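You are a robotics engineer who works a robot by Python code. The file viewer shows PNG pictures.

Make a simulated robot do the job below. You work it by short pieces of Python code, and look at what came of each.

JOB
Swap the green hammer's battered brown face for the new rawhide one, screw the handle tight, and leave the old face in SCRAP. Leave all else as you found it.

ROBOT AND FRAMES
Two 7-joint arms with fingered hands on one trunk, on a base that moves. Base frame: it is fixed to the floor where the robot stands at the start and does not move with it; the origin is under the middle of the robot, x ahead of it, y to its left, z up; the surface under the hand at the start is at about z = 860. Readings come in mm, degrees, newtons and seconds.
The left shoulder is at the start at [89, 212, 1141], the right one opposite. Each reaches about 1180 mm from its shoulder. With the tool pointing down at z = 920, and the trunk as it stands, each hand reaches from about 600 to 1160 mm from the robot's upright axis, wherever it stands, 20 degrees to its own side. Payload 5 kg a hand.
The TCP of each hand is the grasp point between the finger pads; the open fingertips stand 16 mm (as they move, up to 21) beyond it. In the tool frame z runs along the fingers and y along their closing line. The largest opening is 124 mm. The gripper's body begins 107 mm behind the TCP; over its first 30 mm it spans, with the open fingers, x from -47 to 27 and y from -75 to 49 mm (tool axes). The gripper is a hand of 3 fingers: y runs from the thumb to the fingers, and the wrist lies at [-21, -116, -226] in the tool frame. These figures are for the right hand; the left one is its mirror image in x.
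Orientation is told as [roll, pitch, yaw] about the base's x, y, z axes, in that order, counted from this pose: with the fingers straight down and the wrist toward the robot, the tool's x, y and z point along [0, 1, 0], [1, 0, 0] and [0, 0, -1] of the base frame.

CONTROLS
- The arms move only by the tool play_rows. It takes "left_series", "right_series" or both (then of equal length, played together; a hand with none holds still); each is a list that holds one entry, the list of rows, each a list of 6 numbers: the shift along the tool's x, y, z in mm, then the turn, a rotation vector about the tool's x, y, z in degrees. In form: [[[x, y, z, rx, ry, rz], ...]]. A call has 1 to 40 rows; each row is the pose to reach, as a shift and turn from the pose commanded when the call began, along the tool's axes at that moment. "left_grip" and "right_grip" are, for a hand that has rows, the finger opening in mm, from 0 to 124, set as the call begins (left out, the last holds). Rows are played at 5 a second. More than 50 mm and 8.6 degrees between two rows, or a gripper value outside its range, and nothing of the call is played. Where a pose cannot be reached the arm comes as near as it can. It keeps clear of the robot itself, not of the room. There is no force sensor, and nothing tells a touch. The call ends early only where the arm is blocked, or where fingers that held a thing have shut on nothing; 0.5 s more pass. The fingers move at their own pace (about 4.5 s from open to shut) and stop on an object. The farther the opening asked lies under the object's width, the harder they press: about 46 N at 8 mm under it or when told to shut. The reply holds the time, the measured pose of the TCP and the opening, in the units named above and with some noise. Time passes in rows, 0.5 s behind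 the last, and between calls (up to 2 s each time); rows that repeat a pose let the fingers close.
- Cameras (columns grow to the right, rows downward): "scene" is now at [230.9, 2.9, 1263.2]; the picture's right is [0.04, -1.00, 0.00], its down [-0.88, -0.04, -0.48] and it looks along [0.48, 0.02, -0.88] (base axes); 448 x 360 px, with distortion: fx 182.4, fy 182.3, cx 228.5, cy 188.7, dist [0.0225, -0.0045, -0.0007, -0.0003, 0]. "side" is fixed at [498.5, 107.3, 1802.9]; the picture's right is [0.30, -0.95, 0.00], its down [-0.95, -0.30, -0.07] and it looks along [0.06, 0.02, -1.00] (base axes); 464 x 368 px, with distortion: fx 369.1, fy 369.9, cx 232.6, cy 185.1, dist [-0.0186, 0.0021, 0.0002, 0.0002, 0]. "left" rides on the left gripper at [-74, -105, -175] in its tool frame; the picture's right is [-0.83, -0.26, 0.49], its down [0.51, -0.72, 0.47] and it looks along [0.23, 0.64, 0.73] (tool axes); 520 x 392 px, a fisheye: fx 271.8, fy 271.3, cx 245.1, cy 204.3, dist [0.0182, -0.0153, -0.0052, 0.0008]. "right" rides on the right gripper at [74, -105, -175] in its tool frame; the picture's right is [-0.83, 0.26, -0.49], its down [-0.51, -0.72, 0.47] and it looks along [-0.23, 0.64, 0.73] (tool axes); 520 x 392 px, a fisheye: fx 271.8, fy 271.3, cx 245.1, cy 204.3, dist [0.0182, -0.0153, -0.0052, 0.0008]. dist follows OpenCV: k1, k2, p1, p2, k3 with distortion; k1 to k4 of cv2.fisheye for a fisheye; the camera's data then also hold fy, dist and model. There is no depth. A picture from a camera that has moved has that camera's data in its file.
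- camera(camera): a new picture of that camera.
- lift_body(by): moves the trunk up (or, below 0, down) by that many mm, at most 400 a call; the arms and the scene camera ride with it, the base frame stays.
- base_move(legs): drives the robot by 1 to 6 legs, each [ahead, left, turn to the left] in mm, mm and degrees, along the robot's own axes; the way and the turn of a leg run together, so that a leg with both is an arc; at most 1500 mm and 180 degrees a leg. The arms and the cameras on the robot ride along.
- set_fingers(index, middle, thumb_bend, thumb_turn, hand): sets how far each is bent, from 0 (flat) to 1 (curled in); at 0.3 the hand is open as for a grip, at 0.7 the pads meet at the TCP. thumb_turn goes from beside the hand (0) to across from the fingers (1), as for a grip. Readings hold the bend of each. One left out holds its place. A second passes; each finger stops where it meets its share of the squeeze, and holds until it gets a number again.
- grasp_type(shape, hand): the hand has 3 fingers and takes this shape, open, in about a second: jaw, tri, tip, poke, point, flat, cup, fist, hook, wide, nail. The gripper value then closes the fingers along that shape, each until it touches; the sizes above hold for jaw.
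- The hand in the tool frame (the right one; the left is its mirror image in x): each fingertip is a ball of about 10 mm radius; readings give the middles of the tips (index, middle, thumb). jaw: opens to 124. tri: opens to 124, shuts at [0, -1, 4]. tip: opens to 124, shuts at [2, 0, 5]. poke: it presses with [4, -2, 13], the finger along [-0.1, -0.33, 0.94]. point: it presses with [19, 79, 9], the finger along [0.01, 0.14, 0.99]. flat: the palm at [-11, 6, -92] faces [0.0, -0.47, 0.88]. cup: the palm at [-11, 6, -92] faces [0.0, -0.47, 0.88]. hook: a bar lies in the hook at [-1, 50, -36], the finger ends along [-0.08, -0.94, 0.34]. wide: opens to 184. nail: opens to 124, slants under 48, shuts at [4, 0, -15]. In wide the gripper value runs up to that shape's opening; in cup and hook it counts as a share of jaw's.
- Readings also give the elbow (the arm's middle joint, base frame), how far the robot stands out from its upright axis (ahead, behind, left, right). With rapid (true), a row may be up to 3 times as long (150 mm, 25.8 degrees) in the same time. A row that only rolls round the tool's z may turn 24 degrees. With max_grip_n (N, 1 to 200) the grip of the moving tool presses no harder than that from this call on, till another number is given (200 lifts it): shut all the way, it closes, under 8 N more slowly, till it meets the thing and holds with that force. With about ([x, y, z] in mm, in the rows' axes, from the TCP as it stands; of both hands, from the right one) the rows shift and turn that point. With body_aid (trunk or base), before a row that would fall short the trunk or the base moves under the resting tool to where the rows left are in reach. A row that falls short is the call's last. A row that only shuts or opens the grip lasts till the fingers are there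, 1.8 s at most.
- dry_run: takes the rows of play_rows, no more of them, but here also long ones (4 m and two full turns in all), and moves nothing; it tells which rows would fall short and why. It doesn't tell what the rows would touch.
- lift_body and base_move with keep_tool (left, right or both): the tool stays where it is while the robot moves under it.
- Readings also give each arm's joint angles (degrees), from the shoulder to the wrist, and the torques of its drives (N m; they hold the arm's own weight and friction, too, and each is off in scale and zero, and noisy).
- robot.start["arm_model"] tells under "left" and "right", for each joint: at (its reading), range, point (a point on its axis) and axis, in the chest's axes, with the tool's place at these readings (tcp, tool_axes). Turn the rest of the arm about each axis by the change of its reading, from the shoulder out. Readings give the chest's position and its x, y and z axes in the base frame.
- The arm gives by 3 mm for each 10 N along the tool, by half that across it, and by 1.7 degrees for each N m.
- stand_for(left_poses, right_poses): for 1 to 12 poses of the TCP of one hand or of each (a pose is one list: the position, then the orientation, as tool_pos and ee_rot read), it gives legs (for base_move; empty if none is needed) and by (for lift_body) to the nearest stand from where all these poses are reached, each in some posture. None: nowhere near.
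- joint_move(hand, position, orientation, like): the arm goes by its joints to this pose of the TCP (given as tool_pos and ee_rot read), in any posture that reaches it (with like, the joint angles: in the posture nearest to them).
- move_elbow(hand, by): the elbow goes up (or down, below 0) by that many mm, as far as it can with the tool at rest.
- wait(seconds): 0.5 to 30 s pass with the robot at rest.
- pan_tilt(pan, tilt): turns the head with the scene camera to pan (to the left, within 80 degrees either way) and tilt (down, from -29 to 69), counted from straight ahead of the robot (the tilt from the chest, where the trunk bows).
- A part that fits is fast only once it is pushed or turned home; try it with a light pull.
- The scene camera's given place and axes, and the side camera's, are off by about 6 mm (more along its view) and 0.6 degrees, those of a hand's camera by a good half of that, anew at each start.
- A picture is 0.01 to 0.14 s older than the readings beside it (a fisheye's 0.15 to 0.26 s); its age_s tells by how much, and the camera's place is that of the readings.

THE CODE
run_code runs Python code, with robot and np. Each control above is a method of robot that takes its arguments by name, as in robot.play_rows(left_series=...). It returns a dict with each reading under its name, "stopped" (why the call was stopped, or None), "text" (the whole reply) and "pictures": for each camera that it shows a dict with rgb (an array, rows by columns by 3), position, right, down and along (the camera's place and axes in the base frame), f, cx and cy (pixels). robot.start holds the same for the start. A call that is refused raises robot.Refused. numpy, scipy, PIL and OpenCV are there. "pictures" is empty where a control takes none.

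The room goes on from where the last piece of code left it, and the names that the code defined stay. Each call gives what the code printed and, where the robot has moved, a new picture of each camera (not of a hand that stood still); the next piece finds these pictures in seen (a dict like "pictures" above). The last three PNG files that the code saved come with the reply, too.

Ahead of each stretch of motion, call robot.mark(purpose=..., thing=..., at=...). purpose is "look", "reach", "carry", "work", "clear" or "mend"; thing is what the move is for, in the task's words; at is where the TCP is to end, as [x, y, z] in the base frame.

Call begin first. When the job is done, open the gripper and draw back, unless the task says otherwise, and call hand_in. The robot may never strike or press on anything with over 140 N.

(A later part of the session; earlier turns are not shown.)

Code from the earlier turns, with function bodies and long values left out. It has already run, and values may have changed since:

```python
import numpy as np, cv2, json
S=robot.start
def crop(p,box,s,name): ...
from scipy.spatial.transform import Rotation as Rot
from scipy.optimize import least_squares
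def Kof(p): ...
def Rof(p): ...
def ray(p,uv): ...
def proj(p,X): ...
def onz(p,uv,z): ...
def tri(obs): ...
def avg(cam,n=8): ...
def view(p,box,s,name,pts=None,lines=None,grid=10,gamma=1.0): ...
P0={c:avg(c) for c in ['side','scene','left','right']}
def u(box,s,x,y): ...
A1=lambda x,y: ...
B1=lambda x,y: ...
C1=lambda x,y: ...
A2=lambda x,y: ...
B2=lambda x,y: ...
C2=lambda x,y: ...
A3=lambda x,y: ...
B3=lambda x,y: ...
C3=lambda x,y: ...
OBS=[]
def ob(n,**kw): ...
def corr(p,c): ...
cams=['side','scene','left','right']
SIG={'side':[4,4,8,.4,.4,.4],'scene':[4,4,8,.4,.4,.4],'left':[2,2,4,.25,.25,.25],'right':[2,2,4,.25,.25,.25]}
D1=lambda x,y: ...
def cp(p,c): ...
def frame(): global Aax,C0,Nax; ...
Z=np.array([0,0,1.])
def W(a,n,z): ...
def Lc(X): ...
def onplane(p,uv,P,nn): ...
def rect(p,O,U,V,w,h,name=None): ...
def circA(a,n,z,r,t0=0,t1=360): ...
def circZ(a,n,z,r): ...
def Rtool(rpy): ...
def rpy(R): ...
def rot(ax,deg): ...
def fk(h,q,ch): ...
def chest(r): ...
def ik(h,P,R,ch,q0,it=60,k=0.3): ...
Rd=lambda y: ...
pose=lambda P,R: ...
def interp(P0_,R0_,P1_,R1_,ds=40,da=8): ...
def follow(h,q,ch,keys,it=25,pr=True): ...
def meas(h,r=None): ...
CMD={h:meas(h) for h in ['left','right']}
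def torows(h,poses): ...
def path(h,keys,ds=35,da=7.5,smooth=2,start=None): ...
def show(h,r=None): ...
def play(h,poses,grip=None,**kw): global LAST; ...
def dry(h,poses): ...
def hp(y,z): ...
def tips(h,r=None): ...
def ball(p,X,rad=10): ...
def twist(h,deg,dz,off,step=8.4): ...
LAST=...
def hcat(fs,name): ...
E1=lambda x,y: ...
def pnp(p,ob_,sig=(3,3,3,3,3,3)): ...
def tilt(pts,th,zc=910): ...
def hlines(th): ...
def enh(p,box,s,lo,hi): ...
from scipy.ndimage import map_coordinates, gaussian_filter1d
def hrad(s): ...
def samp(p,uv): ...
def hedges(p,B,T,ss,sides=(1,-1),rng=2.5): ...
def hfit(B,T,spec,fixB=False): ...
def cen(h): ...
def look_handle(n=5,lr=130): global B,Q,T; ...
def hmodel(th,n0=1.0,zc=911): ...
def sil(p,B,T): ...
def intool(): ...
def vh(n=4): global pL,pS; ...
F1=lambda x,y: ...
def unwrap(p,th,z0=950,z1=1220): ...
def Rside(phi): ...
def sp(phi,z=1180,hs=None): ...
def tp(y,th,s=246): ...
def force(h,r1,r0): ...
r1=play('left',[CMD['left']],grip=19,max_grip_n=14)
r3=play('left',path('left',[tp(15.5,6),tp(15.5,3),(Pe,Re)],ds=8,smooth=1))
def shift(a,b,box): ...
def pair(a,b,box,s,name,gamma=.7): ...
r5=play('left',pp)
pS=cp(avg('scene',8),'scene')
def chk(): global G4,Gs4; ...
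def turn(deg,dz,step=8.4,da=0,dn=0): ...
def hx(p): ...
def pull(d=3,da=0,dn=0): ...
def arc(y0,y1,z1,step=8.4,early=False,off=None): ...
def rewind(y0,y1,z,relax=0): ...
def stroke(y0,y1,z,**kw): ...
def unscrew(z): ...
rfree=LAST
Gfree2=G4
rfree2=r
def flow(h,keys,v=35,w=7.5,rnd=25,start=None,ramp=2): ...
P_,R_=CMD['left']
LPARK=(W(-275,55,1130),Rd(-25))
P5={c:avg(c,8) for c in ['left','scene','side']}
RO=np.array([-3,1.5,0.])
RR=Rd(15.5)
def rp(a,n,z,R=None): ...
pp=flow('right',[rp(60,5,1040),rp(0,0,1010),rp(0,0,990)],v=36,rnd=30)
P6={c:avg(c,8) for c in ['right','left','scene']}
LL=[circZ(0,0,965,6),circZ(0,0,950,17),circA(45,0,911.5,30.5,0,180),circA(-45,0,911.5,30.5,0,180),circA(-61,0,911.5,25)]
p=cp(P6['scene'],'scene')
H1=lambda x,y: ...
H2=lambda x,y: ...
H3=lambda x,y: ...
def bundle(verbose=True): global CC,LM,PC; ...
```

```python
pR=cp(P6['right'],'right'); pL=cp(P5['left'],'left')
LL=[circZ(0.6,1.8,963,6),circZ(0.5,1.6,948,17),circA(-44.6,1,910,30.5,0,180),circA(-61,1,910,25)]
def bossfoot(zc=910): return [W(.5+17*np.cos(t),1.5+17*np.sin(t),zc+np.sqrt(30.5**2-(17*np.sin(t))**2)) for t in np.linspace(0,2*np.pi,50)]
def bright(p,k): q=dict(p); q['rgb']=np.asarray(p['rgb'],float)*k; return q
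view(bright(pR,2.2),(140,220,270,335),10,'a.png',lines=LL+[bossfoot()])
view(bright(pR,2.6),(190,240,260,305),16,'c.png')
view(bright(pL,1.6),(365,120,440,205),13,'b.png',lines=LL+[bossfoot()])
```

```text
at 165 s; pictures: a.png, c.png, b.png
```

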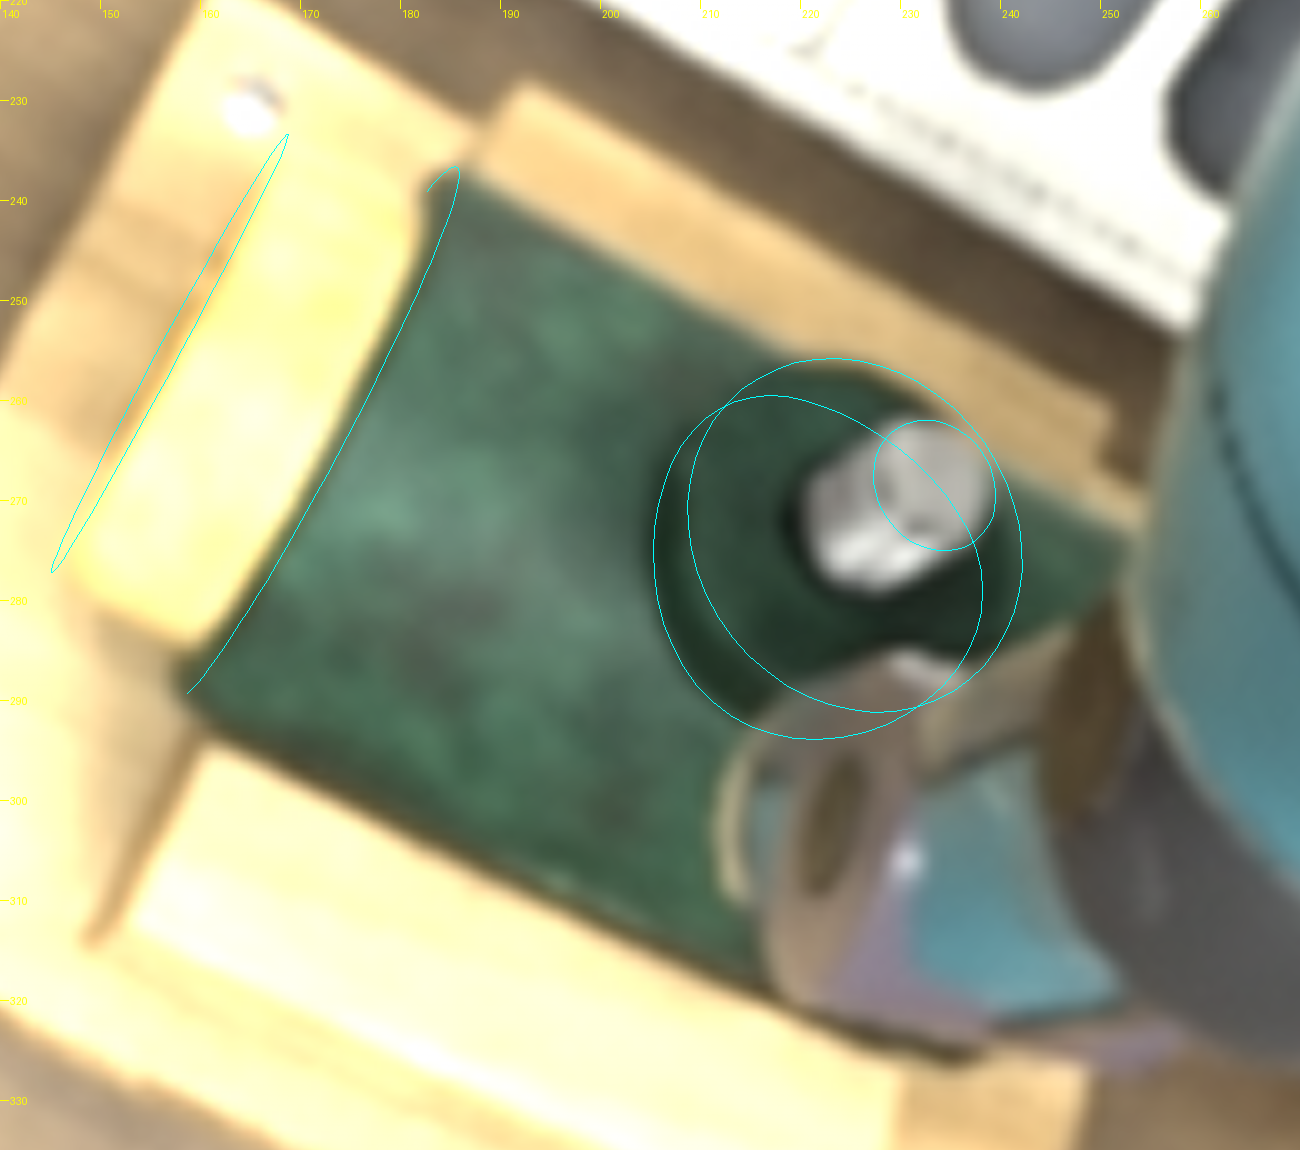

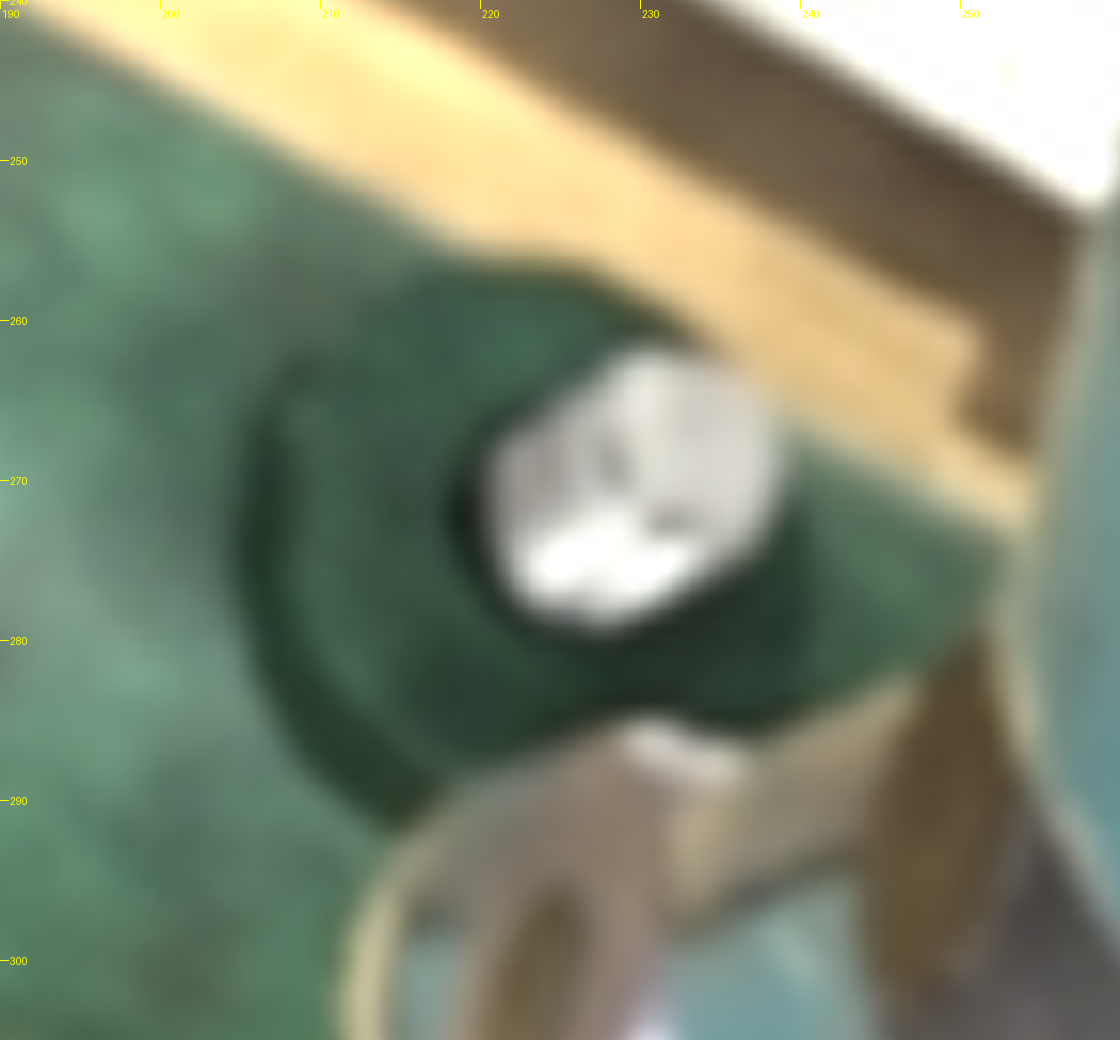

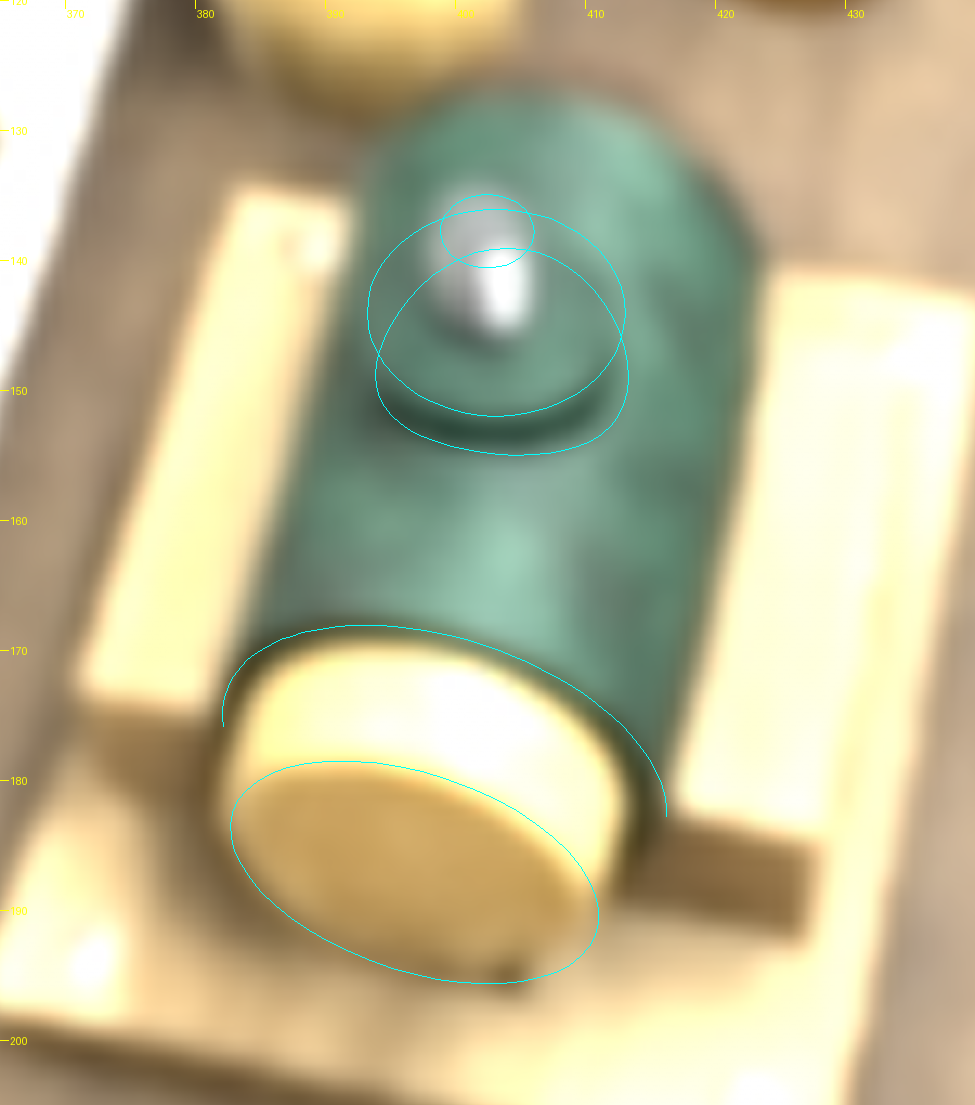

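```python
SH=(1.6,1.0,945.5)
r=play('right',flow('right',[rp(*SH)],v=13,rnd=0,ramp=1),grip=42); ra=r
r=play('right',[CMD['right']],grip=22,max_grip_n=15); print(cen('right'),Lc(tips('right'))); force('right',r,ra); rb=r
def vr(LL=None,n=6,k=1.6,lbox=(330,90,450,230),rbox=(150,170,330,340),sbox=(175,160,290,250)):
    global pR,pL,pS
    pR=cp(avg('right',n),'right'); pL=cp(avg('left',n),'left'); pS=cp(avg('scene',n),'scene')
    view(bright(pR,k),rbox,min(1300/(rbox[2]-rbox[0]),1100/(rbox[3]-rbox[1])),'a.png',lines=LL,gamma=.8)
    view(pL,lbox,min(1300/(lbox[2]-lbox[0]),1000/(lbox[3]-lbox[1])),'b.png',lines=LL,gamma=.7)
    view(pS,sbox,min(1100/(sbox[2]-sbox[0]),900/(sbox[3]-sbox[1])),'c.png',lines=LL,gamma=.6)
vr(LL); Gsh=pR; GshL=pL
```

```text
right t 166.8 stop None loc [ -1.46  -0.22 944.6 ] rpy [0.1, -0.1, 15.6] d [-0.06  0.28 -0.9 ] drot [ 0.12 -0.07  0.1 ] w 42.2
   tips [[8.0, 31.2, 5.4], [-15.1, 31.7, 4.6], [0.0, -32.4, 4.0]] q [123.6, 20.1, -85.5, 131.7, -123.9, 96.4, -87.1] tq [36.88, 2.86, 16.56, 0.94, -1.66, -0.23, 0.18] chest [73.0, 0.2, 1150.0]
right t 167.9 stop None loc [ -1.67  -0.58 945.  ] rpy [0.1, -0.2, 15.7] d [-0.27 -0.08 -0.5 ] drot [ 0.15 -0.17  0.2 ] w 32.0
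   tips [[7.9, 21.8, 3.3], [-15.1, 25.2, 4.9], [-0.9, -27.2, 3.1]] q [123.6, 20.1, -85.5, 131.8, -124.0, 96.4, -87.1] tq [36.5, 1.67, 16.2, 0.97, -1.18, 0.08, 0.16] chest [72.7, 0.3, 1150.0]
(array([-7.19, -0.78]), np.float64(27.157974286798414)) [[ -9.65  21.2  941.79]
 [ 13.34  24.69 940.16]
 [ -0.68 -27.77 941.8 ]]
dtq [-0.38 -1.19 -0.36  0.03  0.48  0.31 -0.02] F(a,n,z) by hand [ 0.99 -1.81 -0.34] Mz(tool) 0.08
at 168 s; pictures: scene, right, side, a.png, b.png, c.png
```

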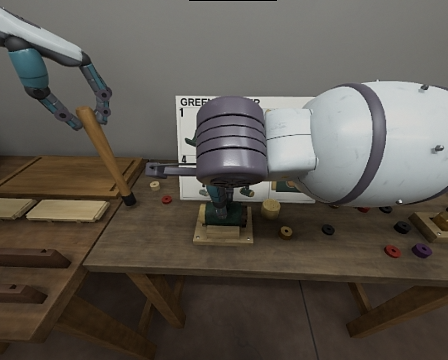

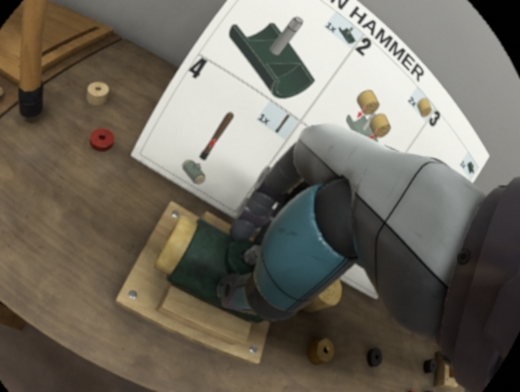

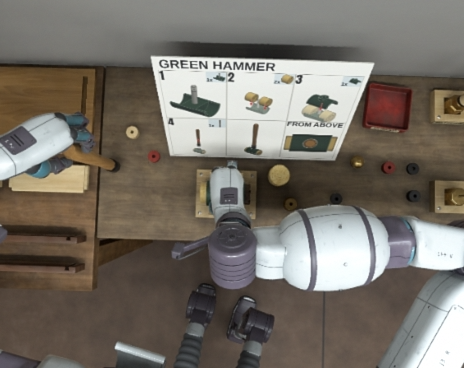

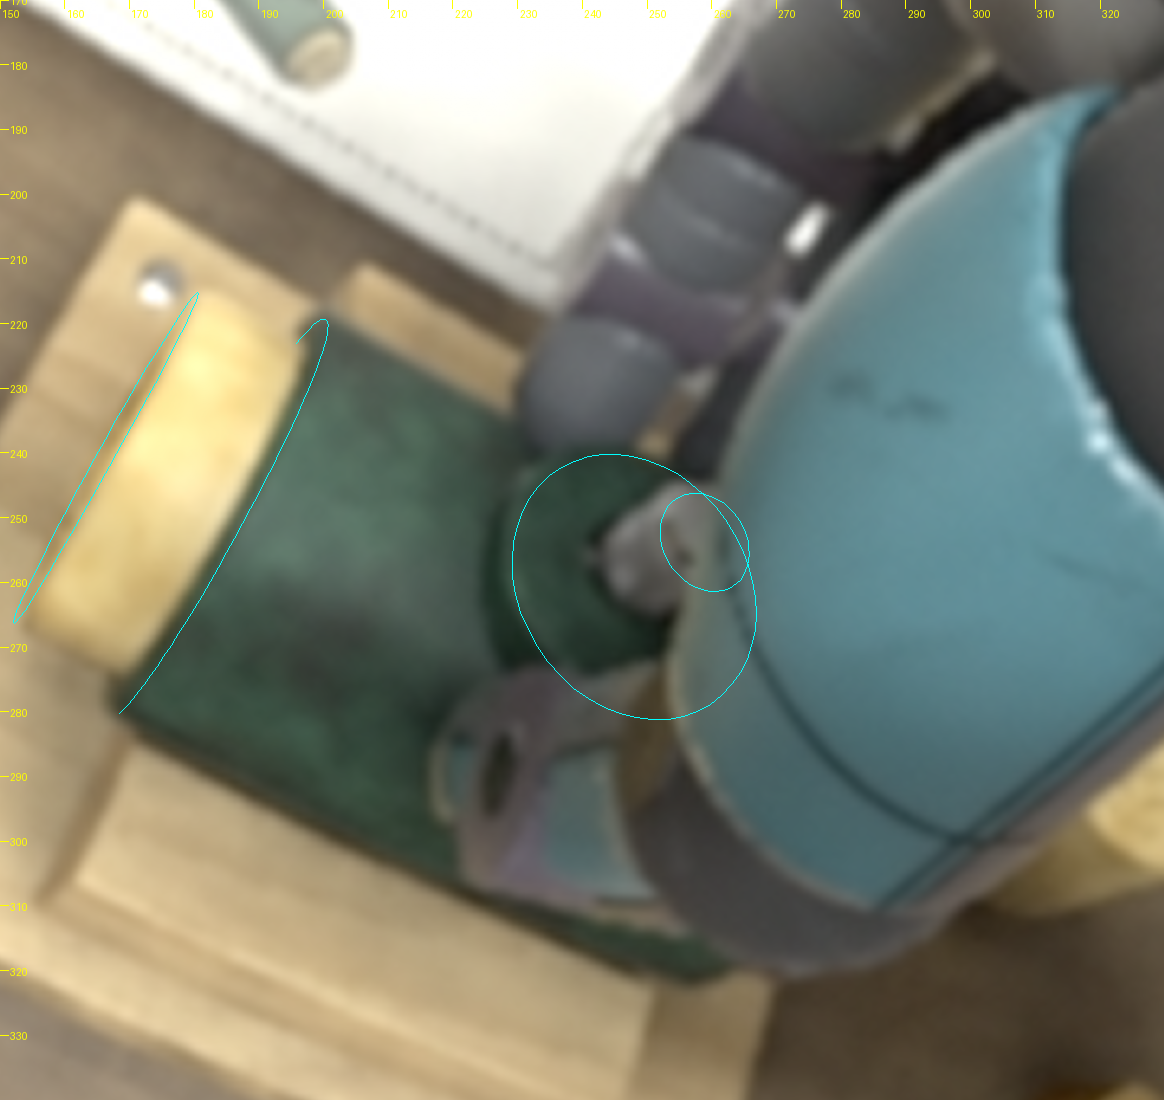

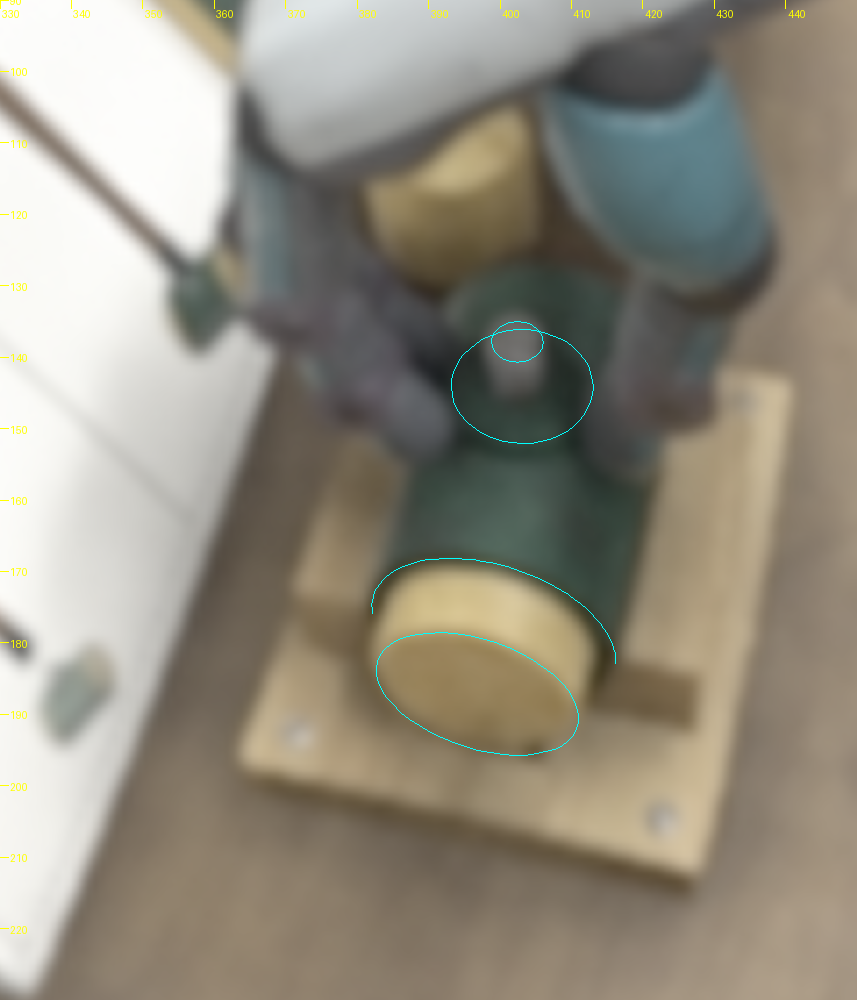

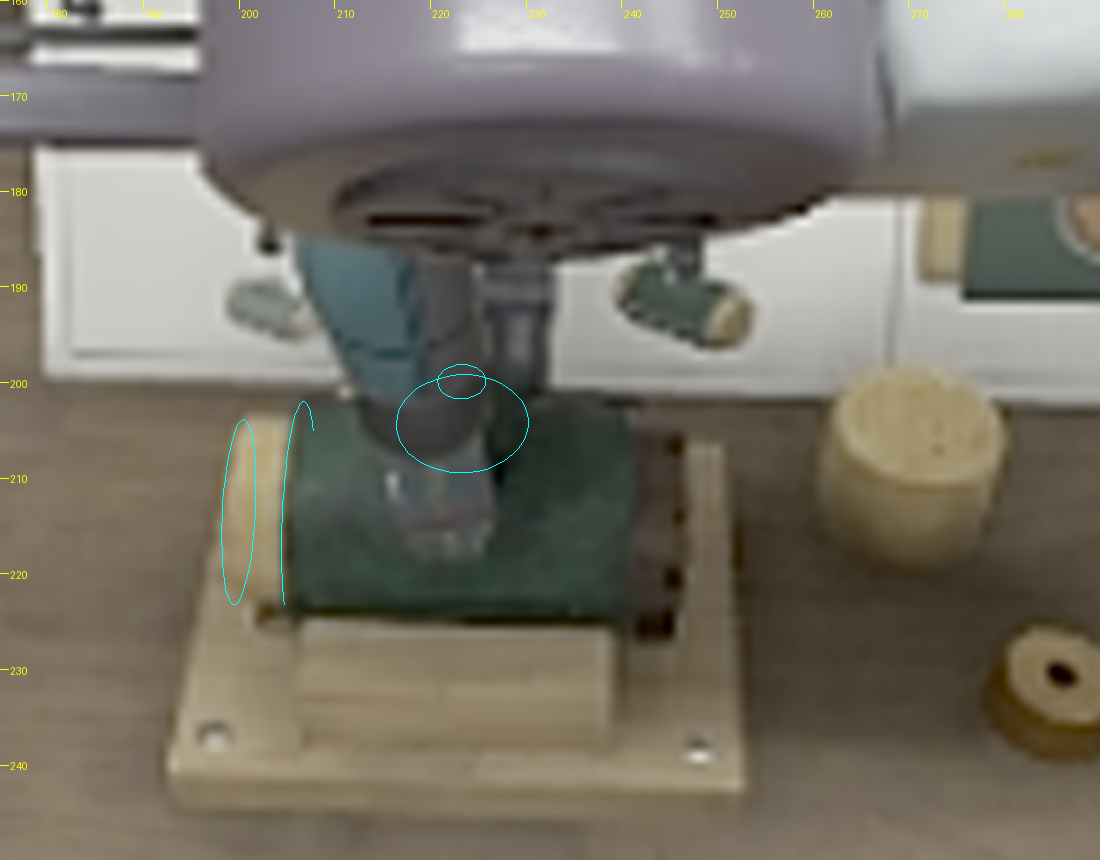

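```python
P_,R_=CMD['right']
robot.mark(purpose="carry",thing="upper shell of the green hammer's head",at=[float(x) for x in P_+9*Z])
r=play('right',[(P_+d*Z,R_) for d in (1,2,3.5,6,9)],grip=19); print(cen('right'),Lc(tips('right'))); force('right',r,ra)
vr(LL)
```

```text
right t 169.3 stop None loc [ -2.03   0.35 952.1 ] rpy [0.2, 0.0, 15.6] d [-0.63  0.85 -2.4 ] drot [0.19 0.05 0.1 ] w 26.7
   tips [[8.9, 19.5, 3.7], [-16.0, 20.3, 4.0], [1.2, -24.7, 2.5]] q [124.1, 20.1, -84.8, 131.7, -123.0, 96.6, -87.2] tq [37.35, 4.2, 18.88, -1.67, -2.64, 0.56, 0.05] chest [72.8, 0.7, 1150.0]
(array([-4.22, -0.98]), np.float64(24.326784859376225)) [[-10.98  19.83 948.43]
 [ 13.92  20.68 948.04]
 [ -3.2  -24.35 949.6 ]]
dtq [ 0.47  1.34  2.32 -2.61 -0.98  0.79 -0.13] F(a,n,z) by hand [3.06 3.21 3.08] Mz(tool) -0.10
at 169 s; pictures: scene, right, side, a.png, b.png, c.png
```

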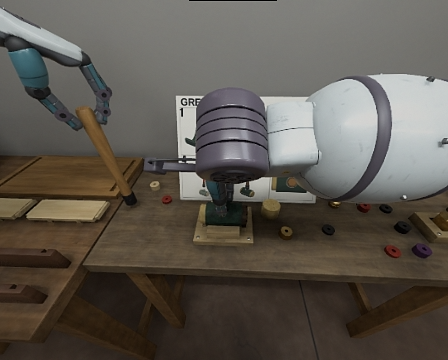

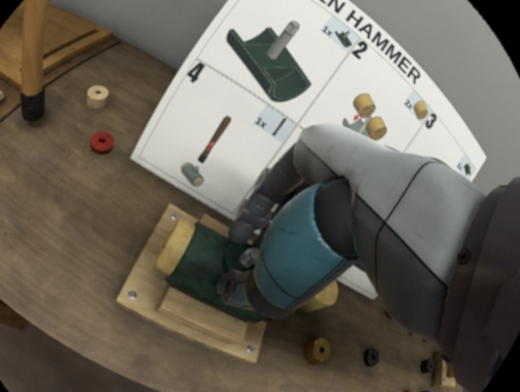

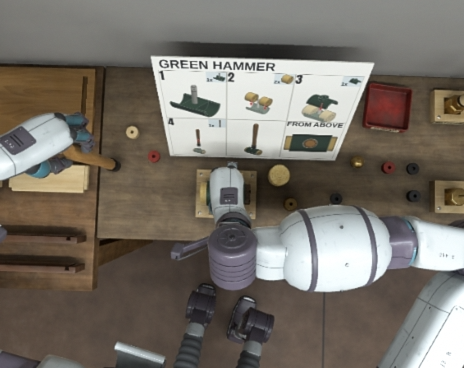

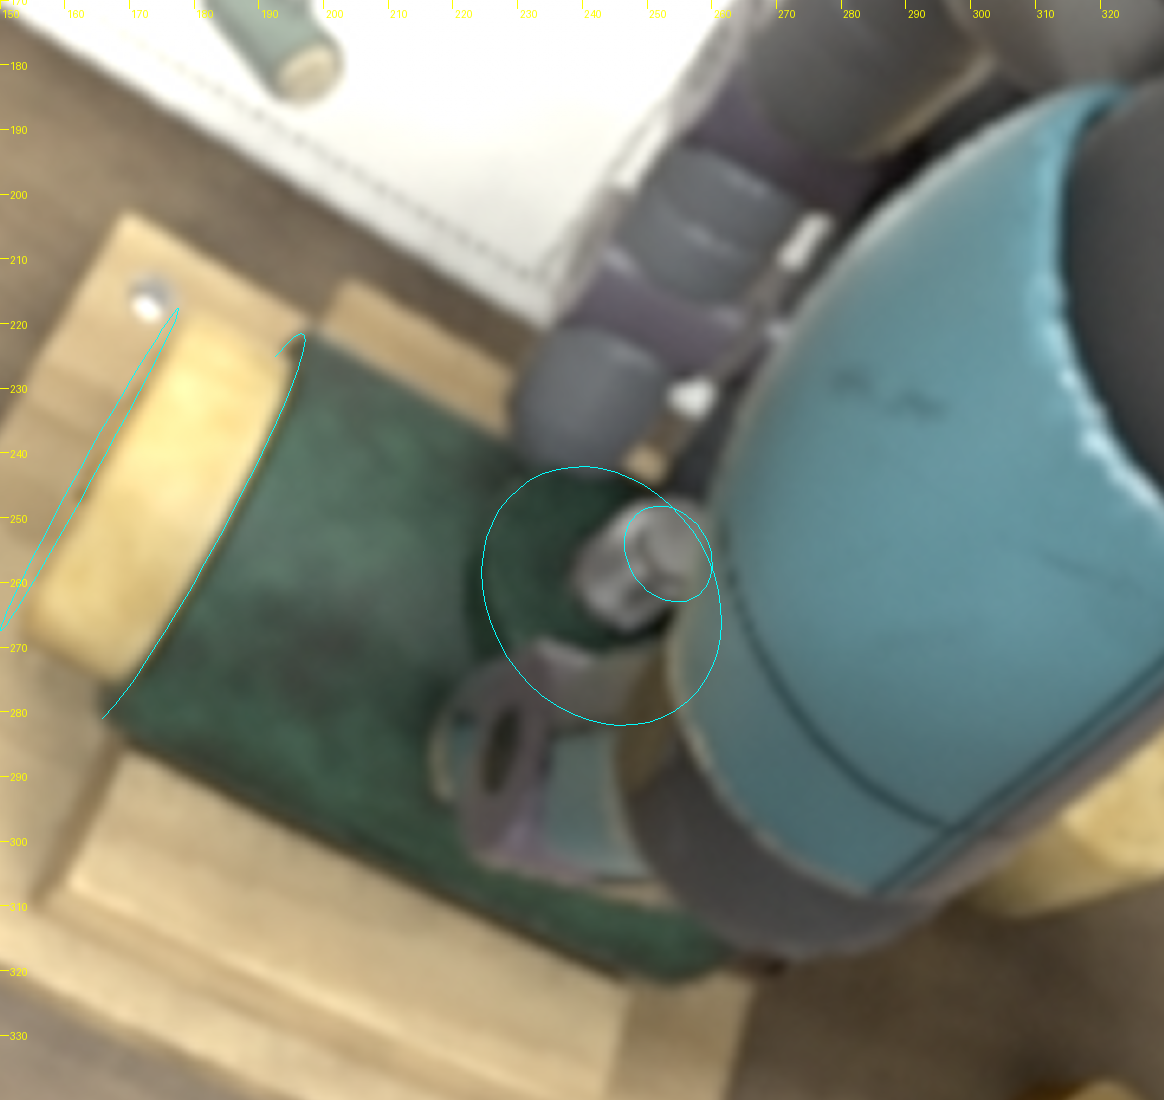

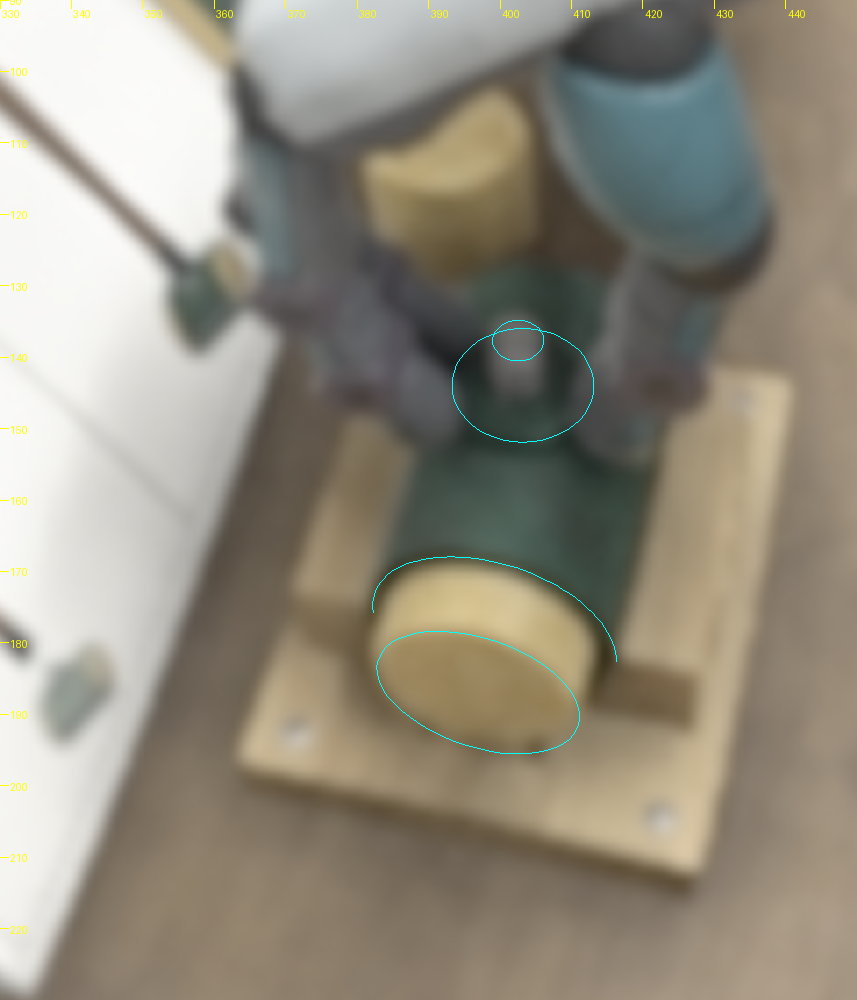

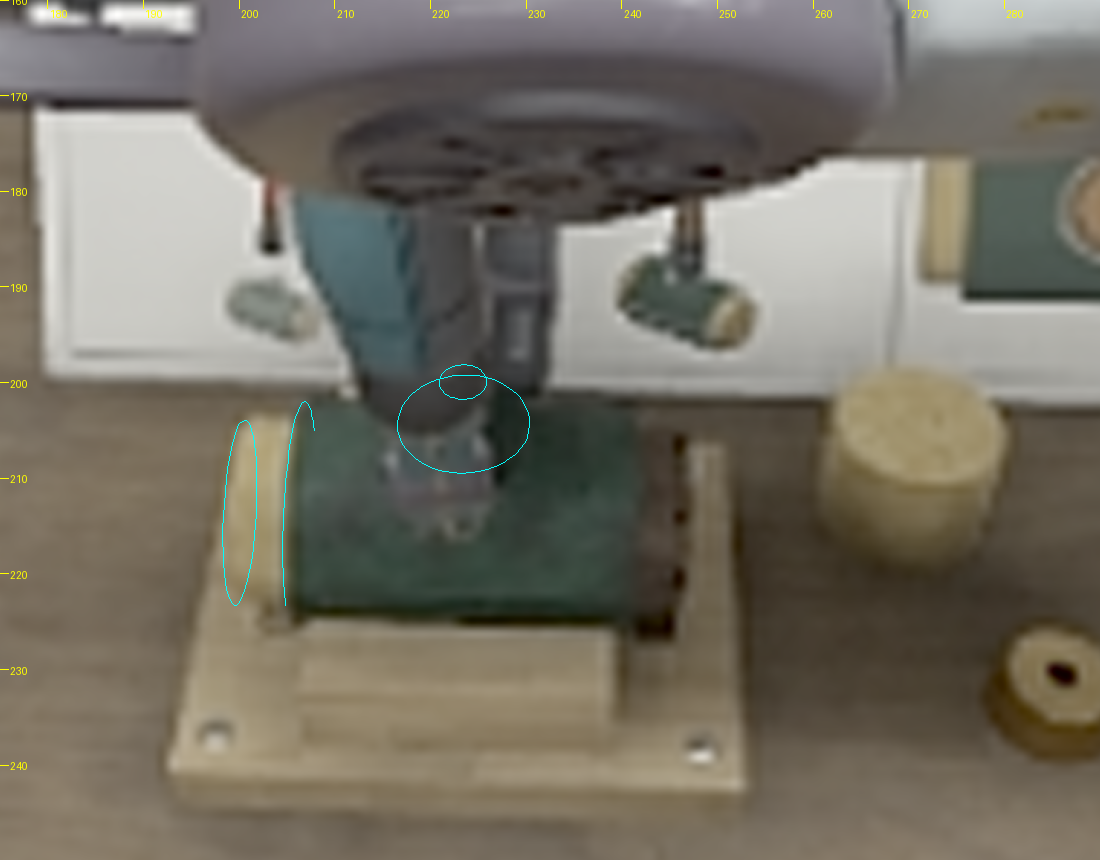

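```python
SH=(2.2,1.0,946.0)
robot.mark(purpose="mend",thing="upper shell of the green hammer's head",at=[float(x) for x in rp(*SH)[0]])
r=play('right',[CMD['right']]*2+flow('right',[rp(*SH)],v=5,rnd=0,ramp=0),grip=40); ra=r
r=play('right',[CMD['right']]*4,grip=12,max_grip_n=32); print(cen('right'),Lc(tips('right'))); force('right',r,ra); rb=r
Gsh=avg('right',6)
P_,R_=CMD['right']
robot.mark(purpose="carry",thing="upper shell of the green hammer's head",at=[float(x) for x in P_+6*Z])
r=play('right',[(P_+d*Z,R_) for d in (2,4,6,6)]); print(cen('right'),Lc(tips('right'))); force('right',r,ra)
vr(LL)
pair(bright(Gsh,1.6),bright(pR,1.6),(160,200,280,330),6,'c.png',gamma=.8)
```

```text
right t 171.4 stop None loc [ -2.35   1.06 945.5 ] rpy [0.1, -0.1, 15.6] d [-1.55  1.56 -0.5 ] drot [ 0.12 -0.07  0.1 ] w 37.8
   tips [[8.6, 29.5, 4.9], [-15.9, 29.6, 4.8], [-0.3, -31.2, 4.0]] q [123.6, 20.1, -85.4, 131.6, -123.8, 96.3, -87.2] tq [36.63, 2.52, 16.31, 0.0, -1.74, 0.1, 0.07] chest [72.9, 0.3, 1150.0]
right t 172.7 stop None loc [ -1.77   0.9  945.4 ] rpy [0.1, -0.2, 15.6] d [-0.97  1.4  -0.6 ] drot [ 0.15 -0.17  0.1 ] w 29.5
   tips [[8.0, 22.4, 4.8], [-15.5, 24.8, 4.3], [-0.5, -26.0, 2.8]] q [123.6, 20.1, -85.4, 131.8, -124.0, 96.4, -87.0] tq [35.11, 4.68, 15.25, -0.34, -1.72, 0.2, 0.03] chest [72.6, 0.3, 1150.0]
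(array([-6.17, -0.06]), np.float64(26.55308007886928)) [[ -9.82  23.3  940.69]
 [ 13.68  25.74 941.16]
 [ -1.24 -25.09 942.51]]
dtq [-1.52  2.16 -1.06 -0.34  0.02  0.1  -0.04] F(a,n,z) by hand [ 0.42  1.49 -2.9 ] Mz(tool) -0.02
right t 174.0 stop None loc [ -1.23  -0.5  951.  ] rpy [0.1, 0.0, 15.6] d [-0.43  0.   -1.  ] drot [0.1  0.03 0.1 ] w 25.9
   tips [[9.2, 20.5, 4.6], [-15.7, 21.2, 3.9], [1.5, -23.5, 3.3]] q [123.9, 20.1, -85.0, 131.8, -123.2, 96.6, -87.0] tq [37.08, 3.63, 18.81, -0.78, -2.33, 0.59, 0.15] chest [72.8, 0.6, 1150.0]
(array([-3.83,  0.11]), np.float64(24.20196432290323)) [[-10.47  19.99 946.42]
 [ 14.43  20.73 947.07]
 [ -2.69 -24.   947.7 ]]
dtq [ 0.45  1.11  2.5  -0.78 -0.59  0.49  0.08] F(a,n,z) by hand [1.75 0.53 4.27] Mz(tool) 0.12
at 174 s; pictures: scene, side, a.png, b.png, c.png
```

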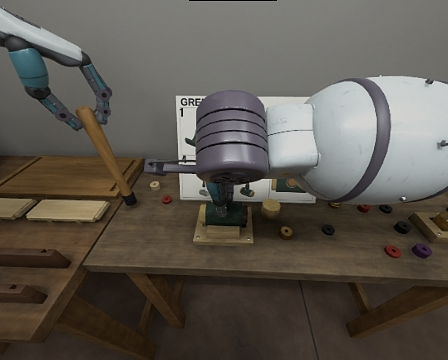

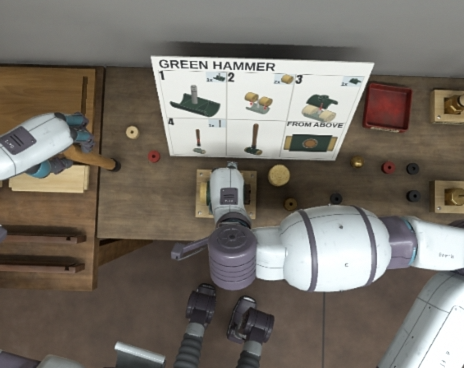

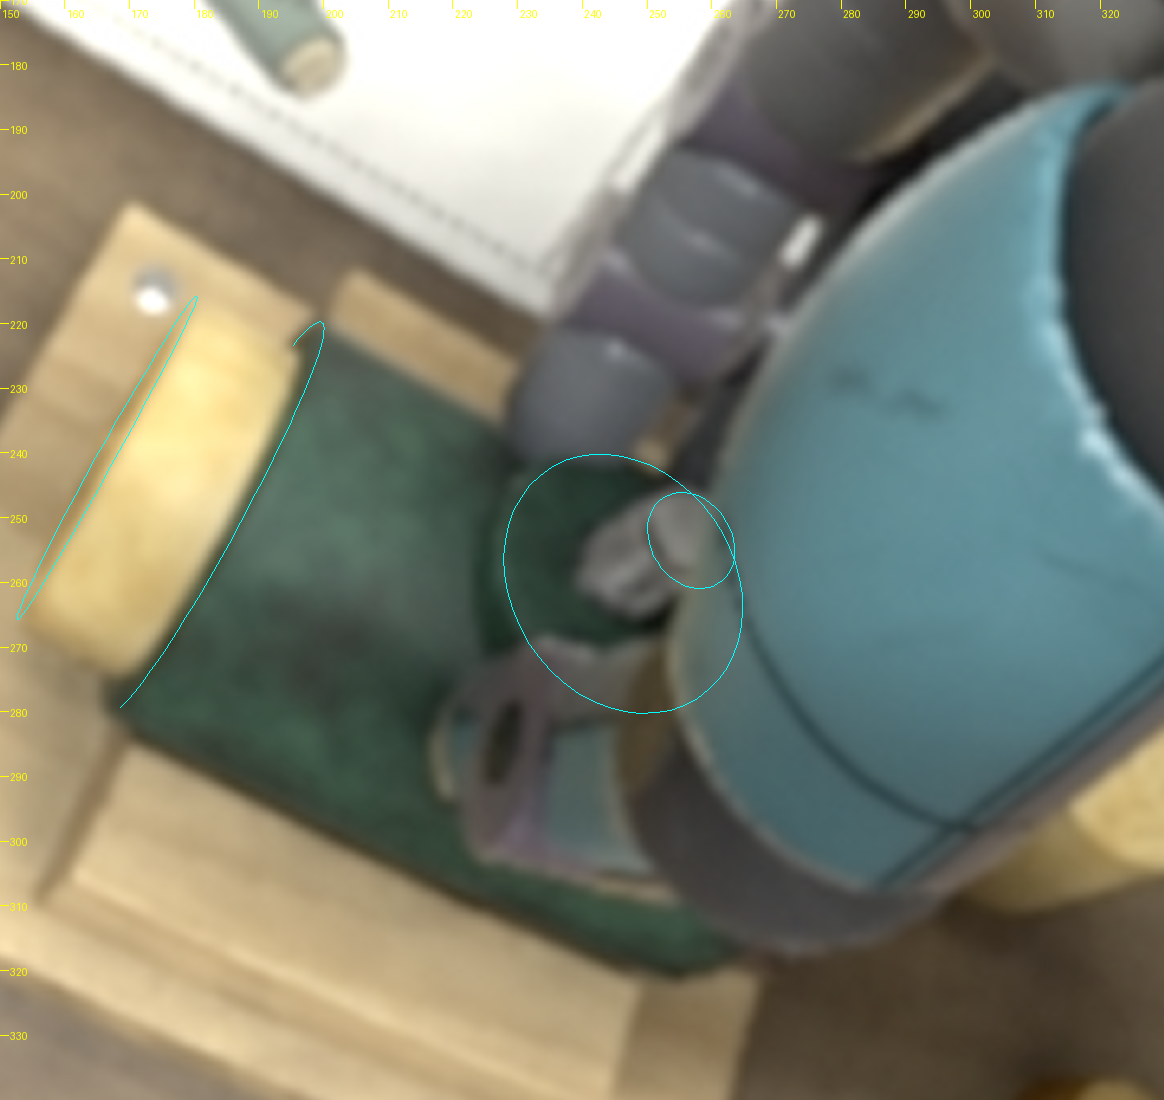

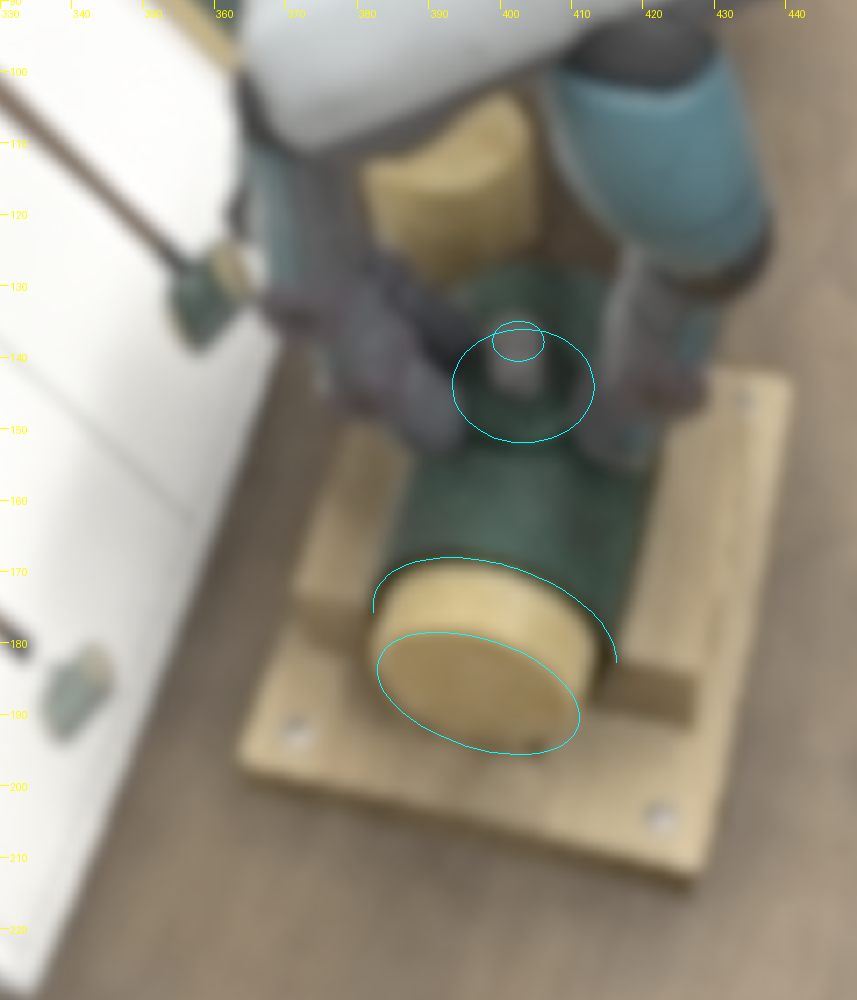

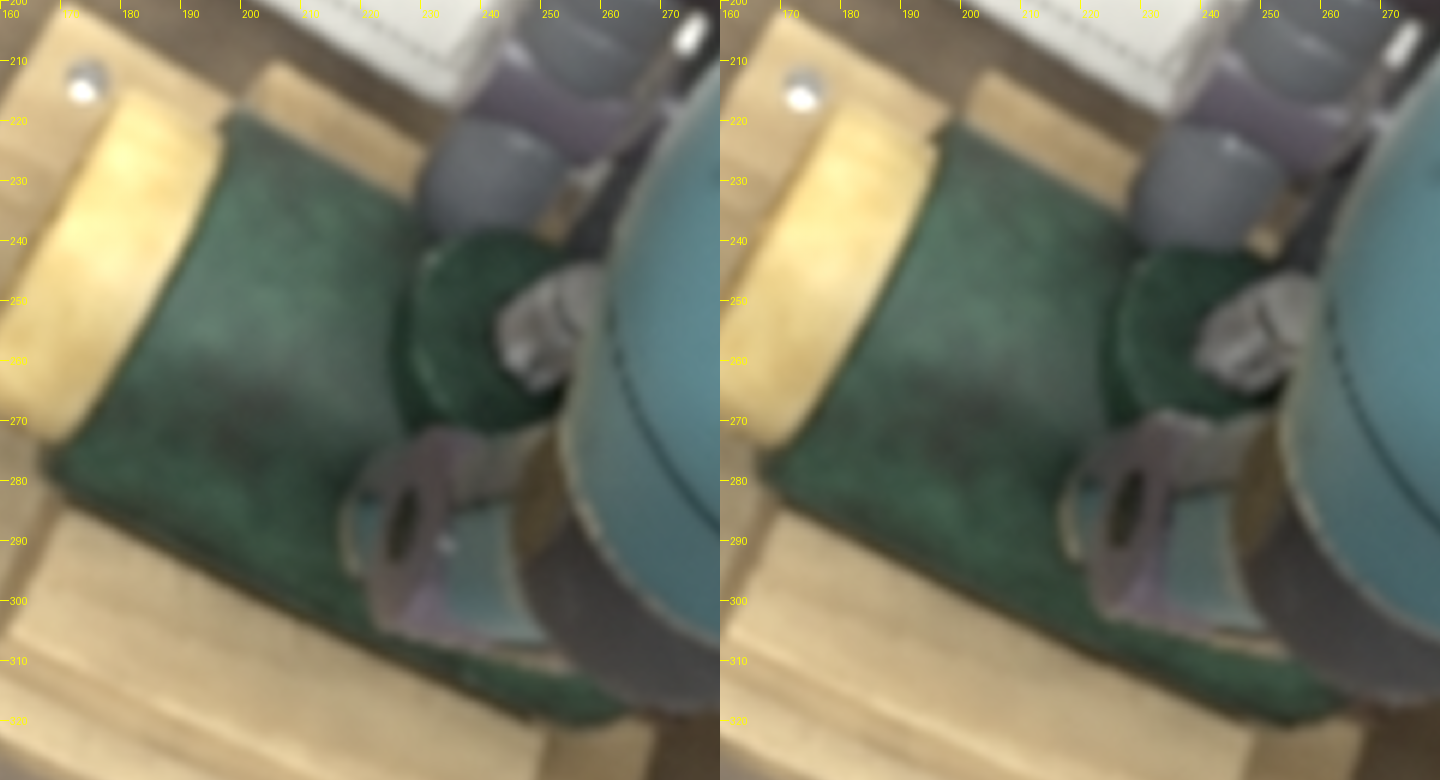

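```python
SHP=W(2.5,0.3,919.0)
P_,R_=CMD['right']
robot.mark(purpose="mend",thing="upper shell of the green hammer's head",at=[float(x) for x in SHP])
zs=[952,952,952,951,949,946,942,937,931,925,921,919]
pp=[(np.r_[(P_+(SHP-P_)*min(1,max(0,(i-2)/4)))[:2],z],RR) for i,z in enumerate(zs)]
r=play('right',pp,grip=74); print(Lc(tips('right'))); force('right',r,ra); ra2=r
vr(LL)
```

```text
right t 178.2 stop None loc [  1.95   0.49 921.7 ] rpy [0.1, -0.3, 15.5] d [-0.55  0.19  2.7 ] drot [ 0.18 -0.26  0.  ] w 71.8
   tips [[8.6, 46.0, 4.7], [-15.5, 46.4, 5.0], [0.4, -48.1, 3.2]] q [121.9, 20.8, -87.7, 132.2, -127.2, 95.4, -86.7] tq [32.37, 1.78, 13.24, 1.44, -0.58, 0.01, 0.16] chest [72.4, 0.2, 1150.1]
[[ -6.65  46.51 917.26]
 [ 17.45  46.91 916.92]
 [  1.54 -47.59 918.25]]
dtq [-4.26 -0.74 -3.07  1.44  1.16 -0.09  0.09] F(a,n,z) by hand [-0.96 -2.21 -6.27] Mz(tool) 0.21
at 178 s; pictures: scene, right, side, a.png, b.png, c.png
```

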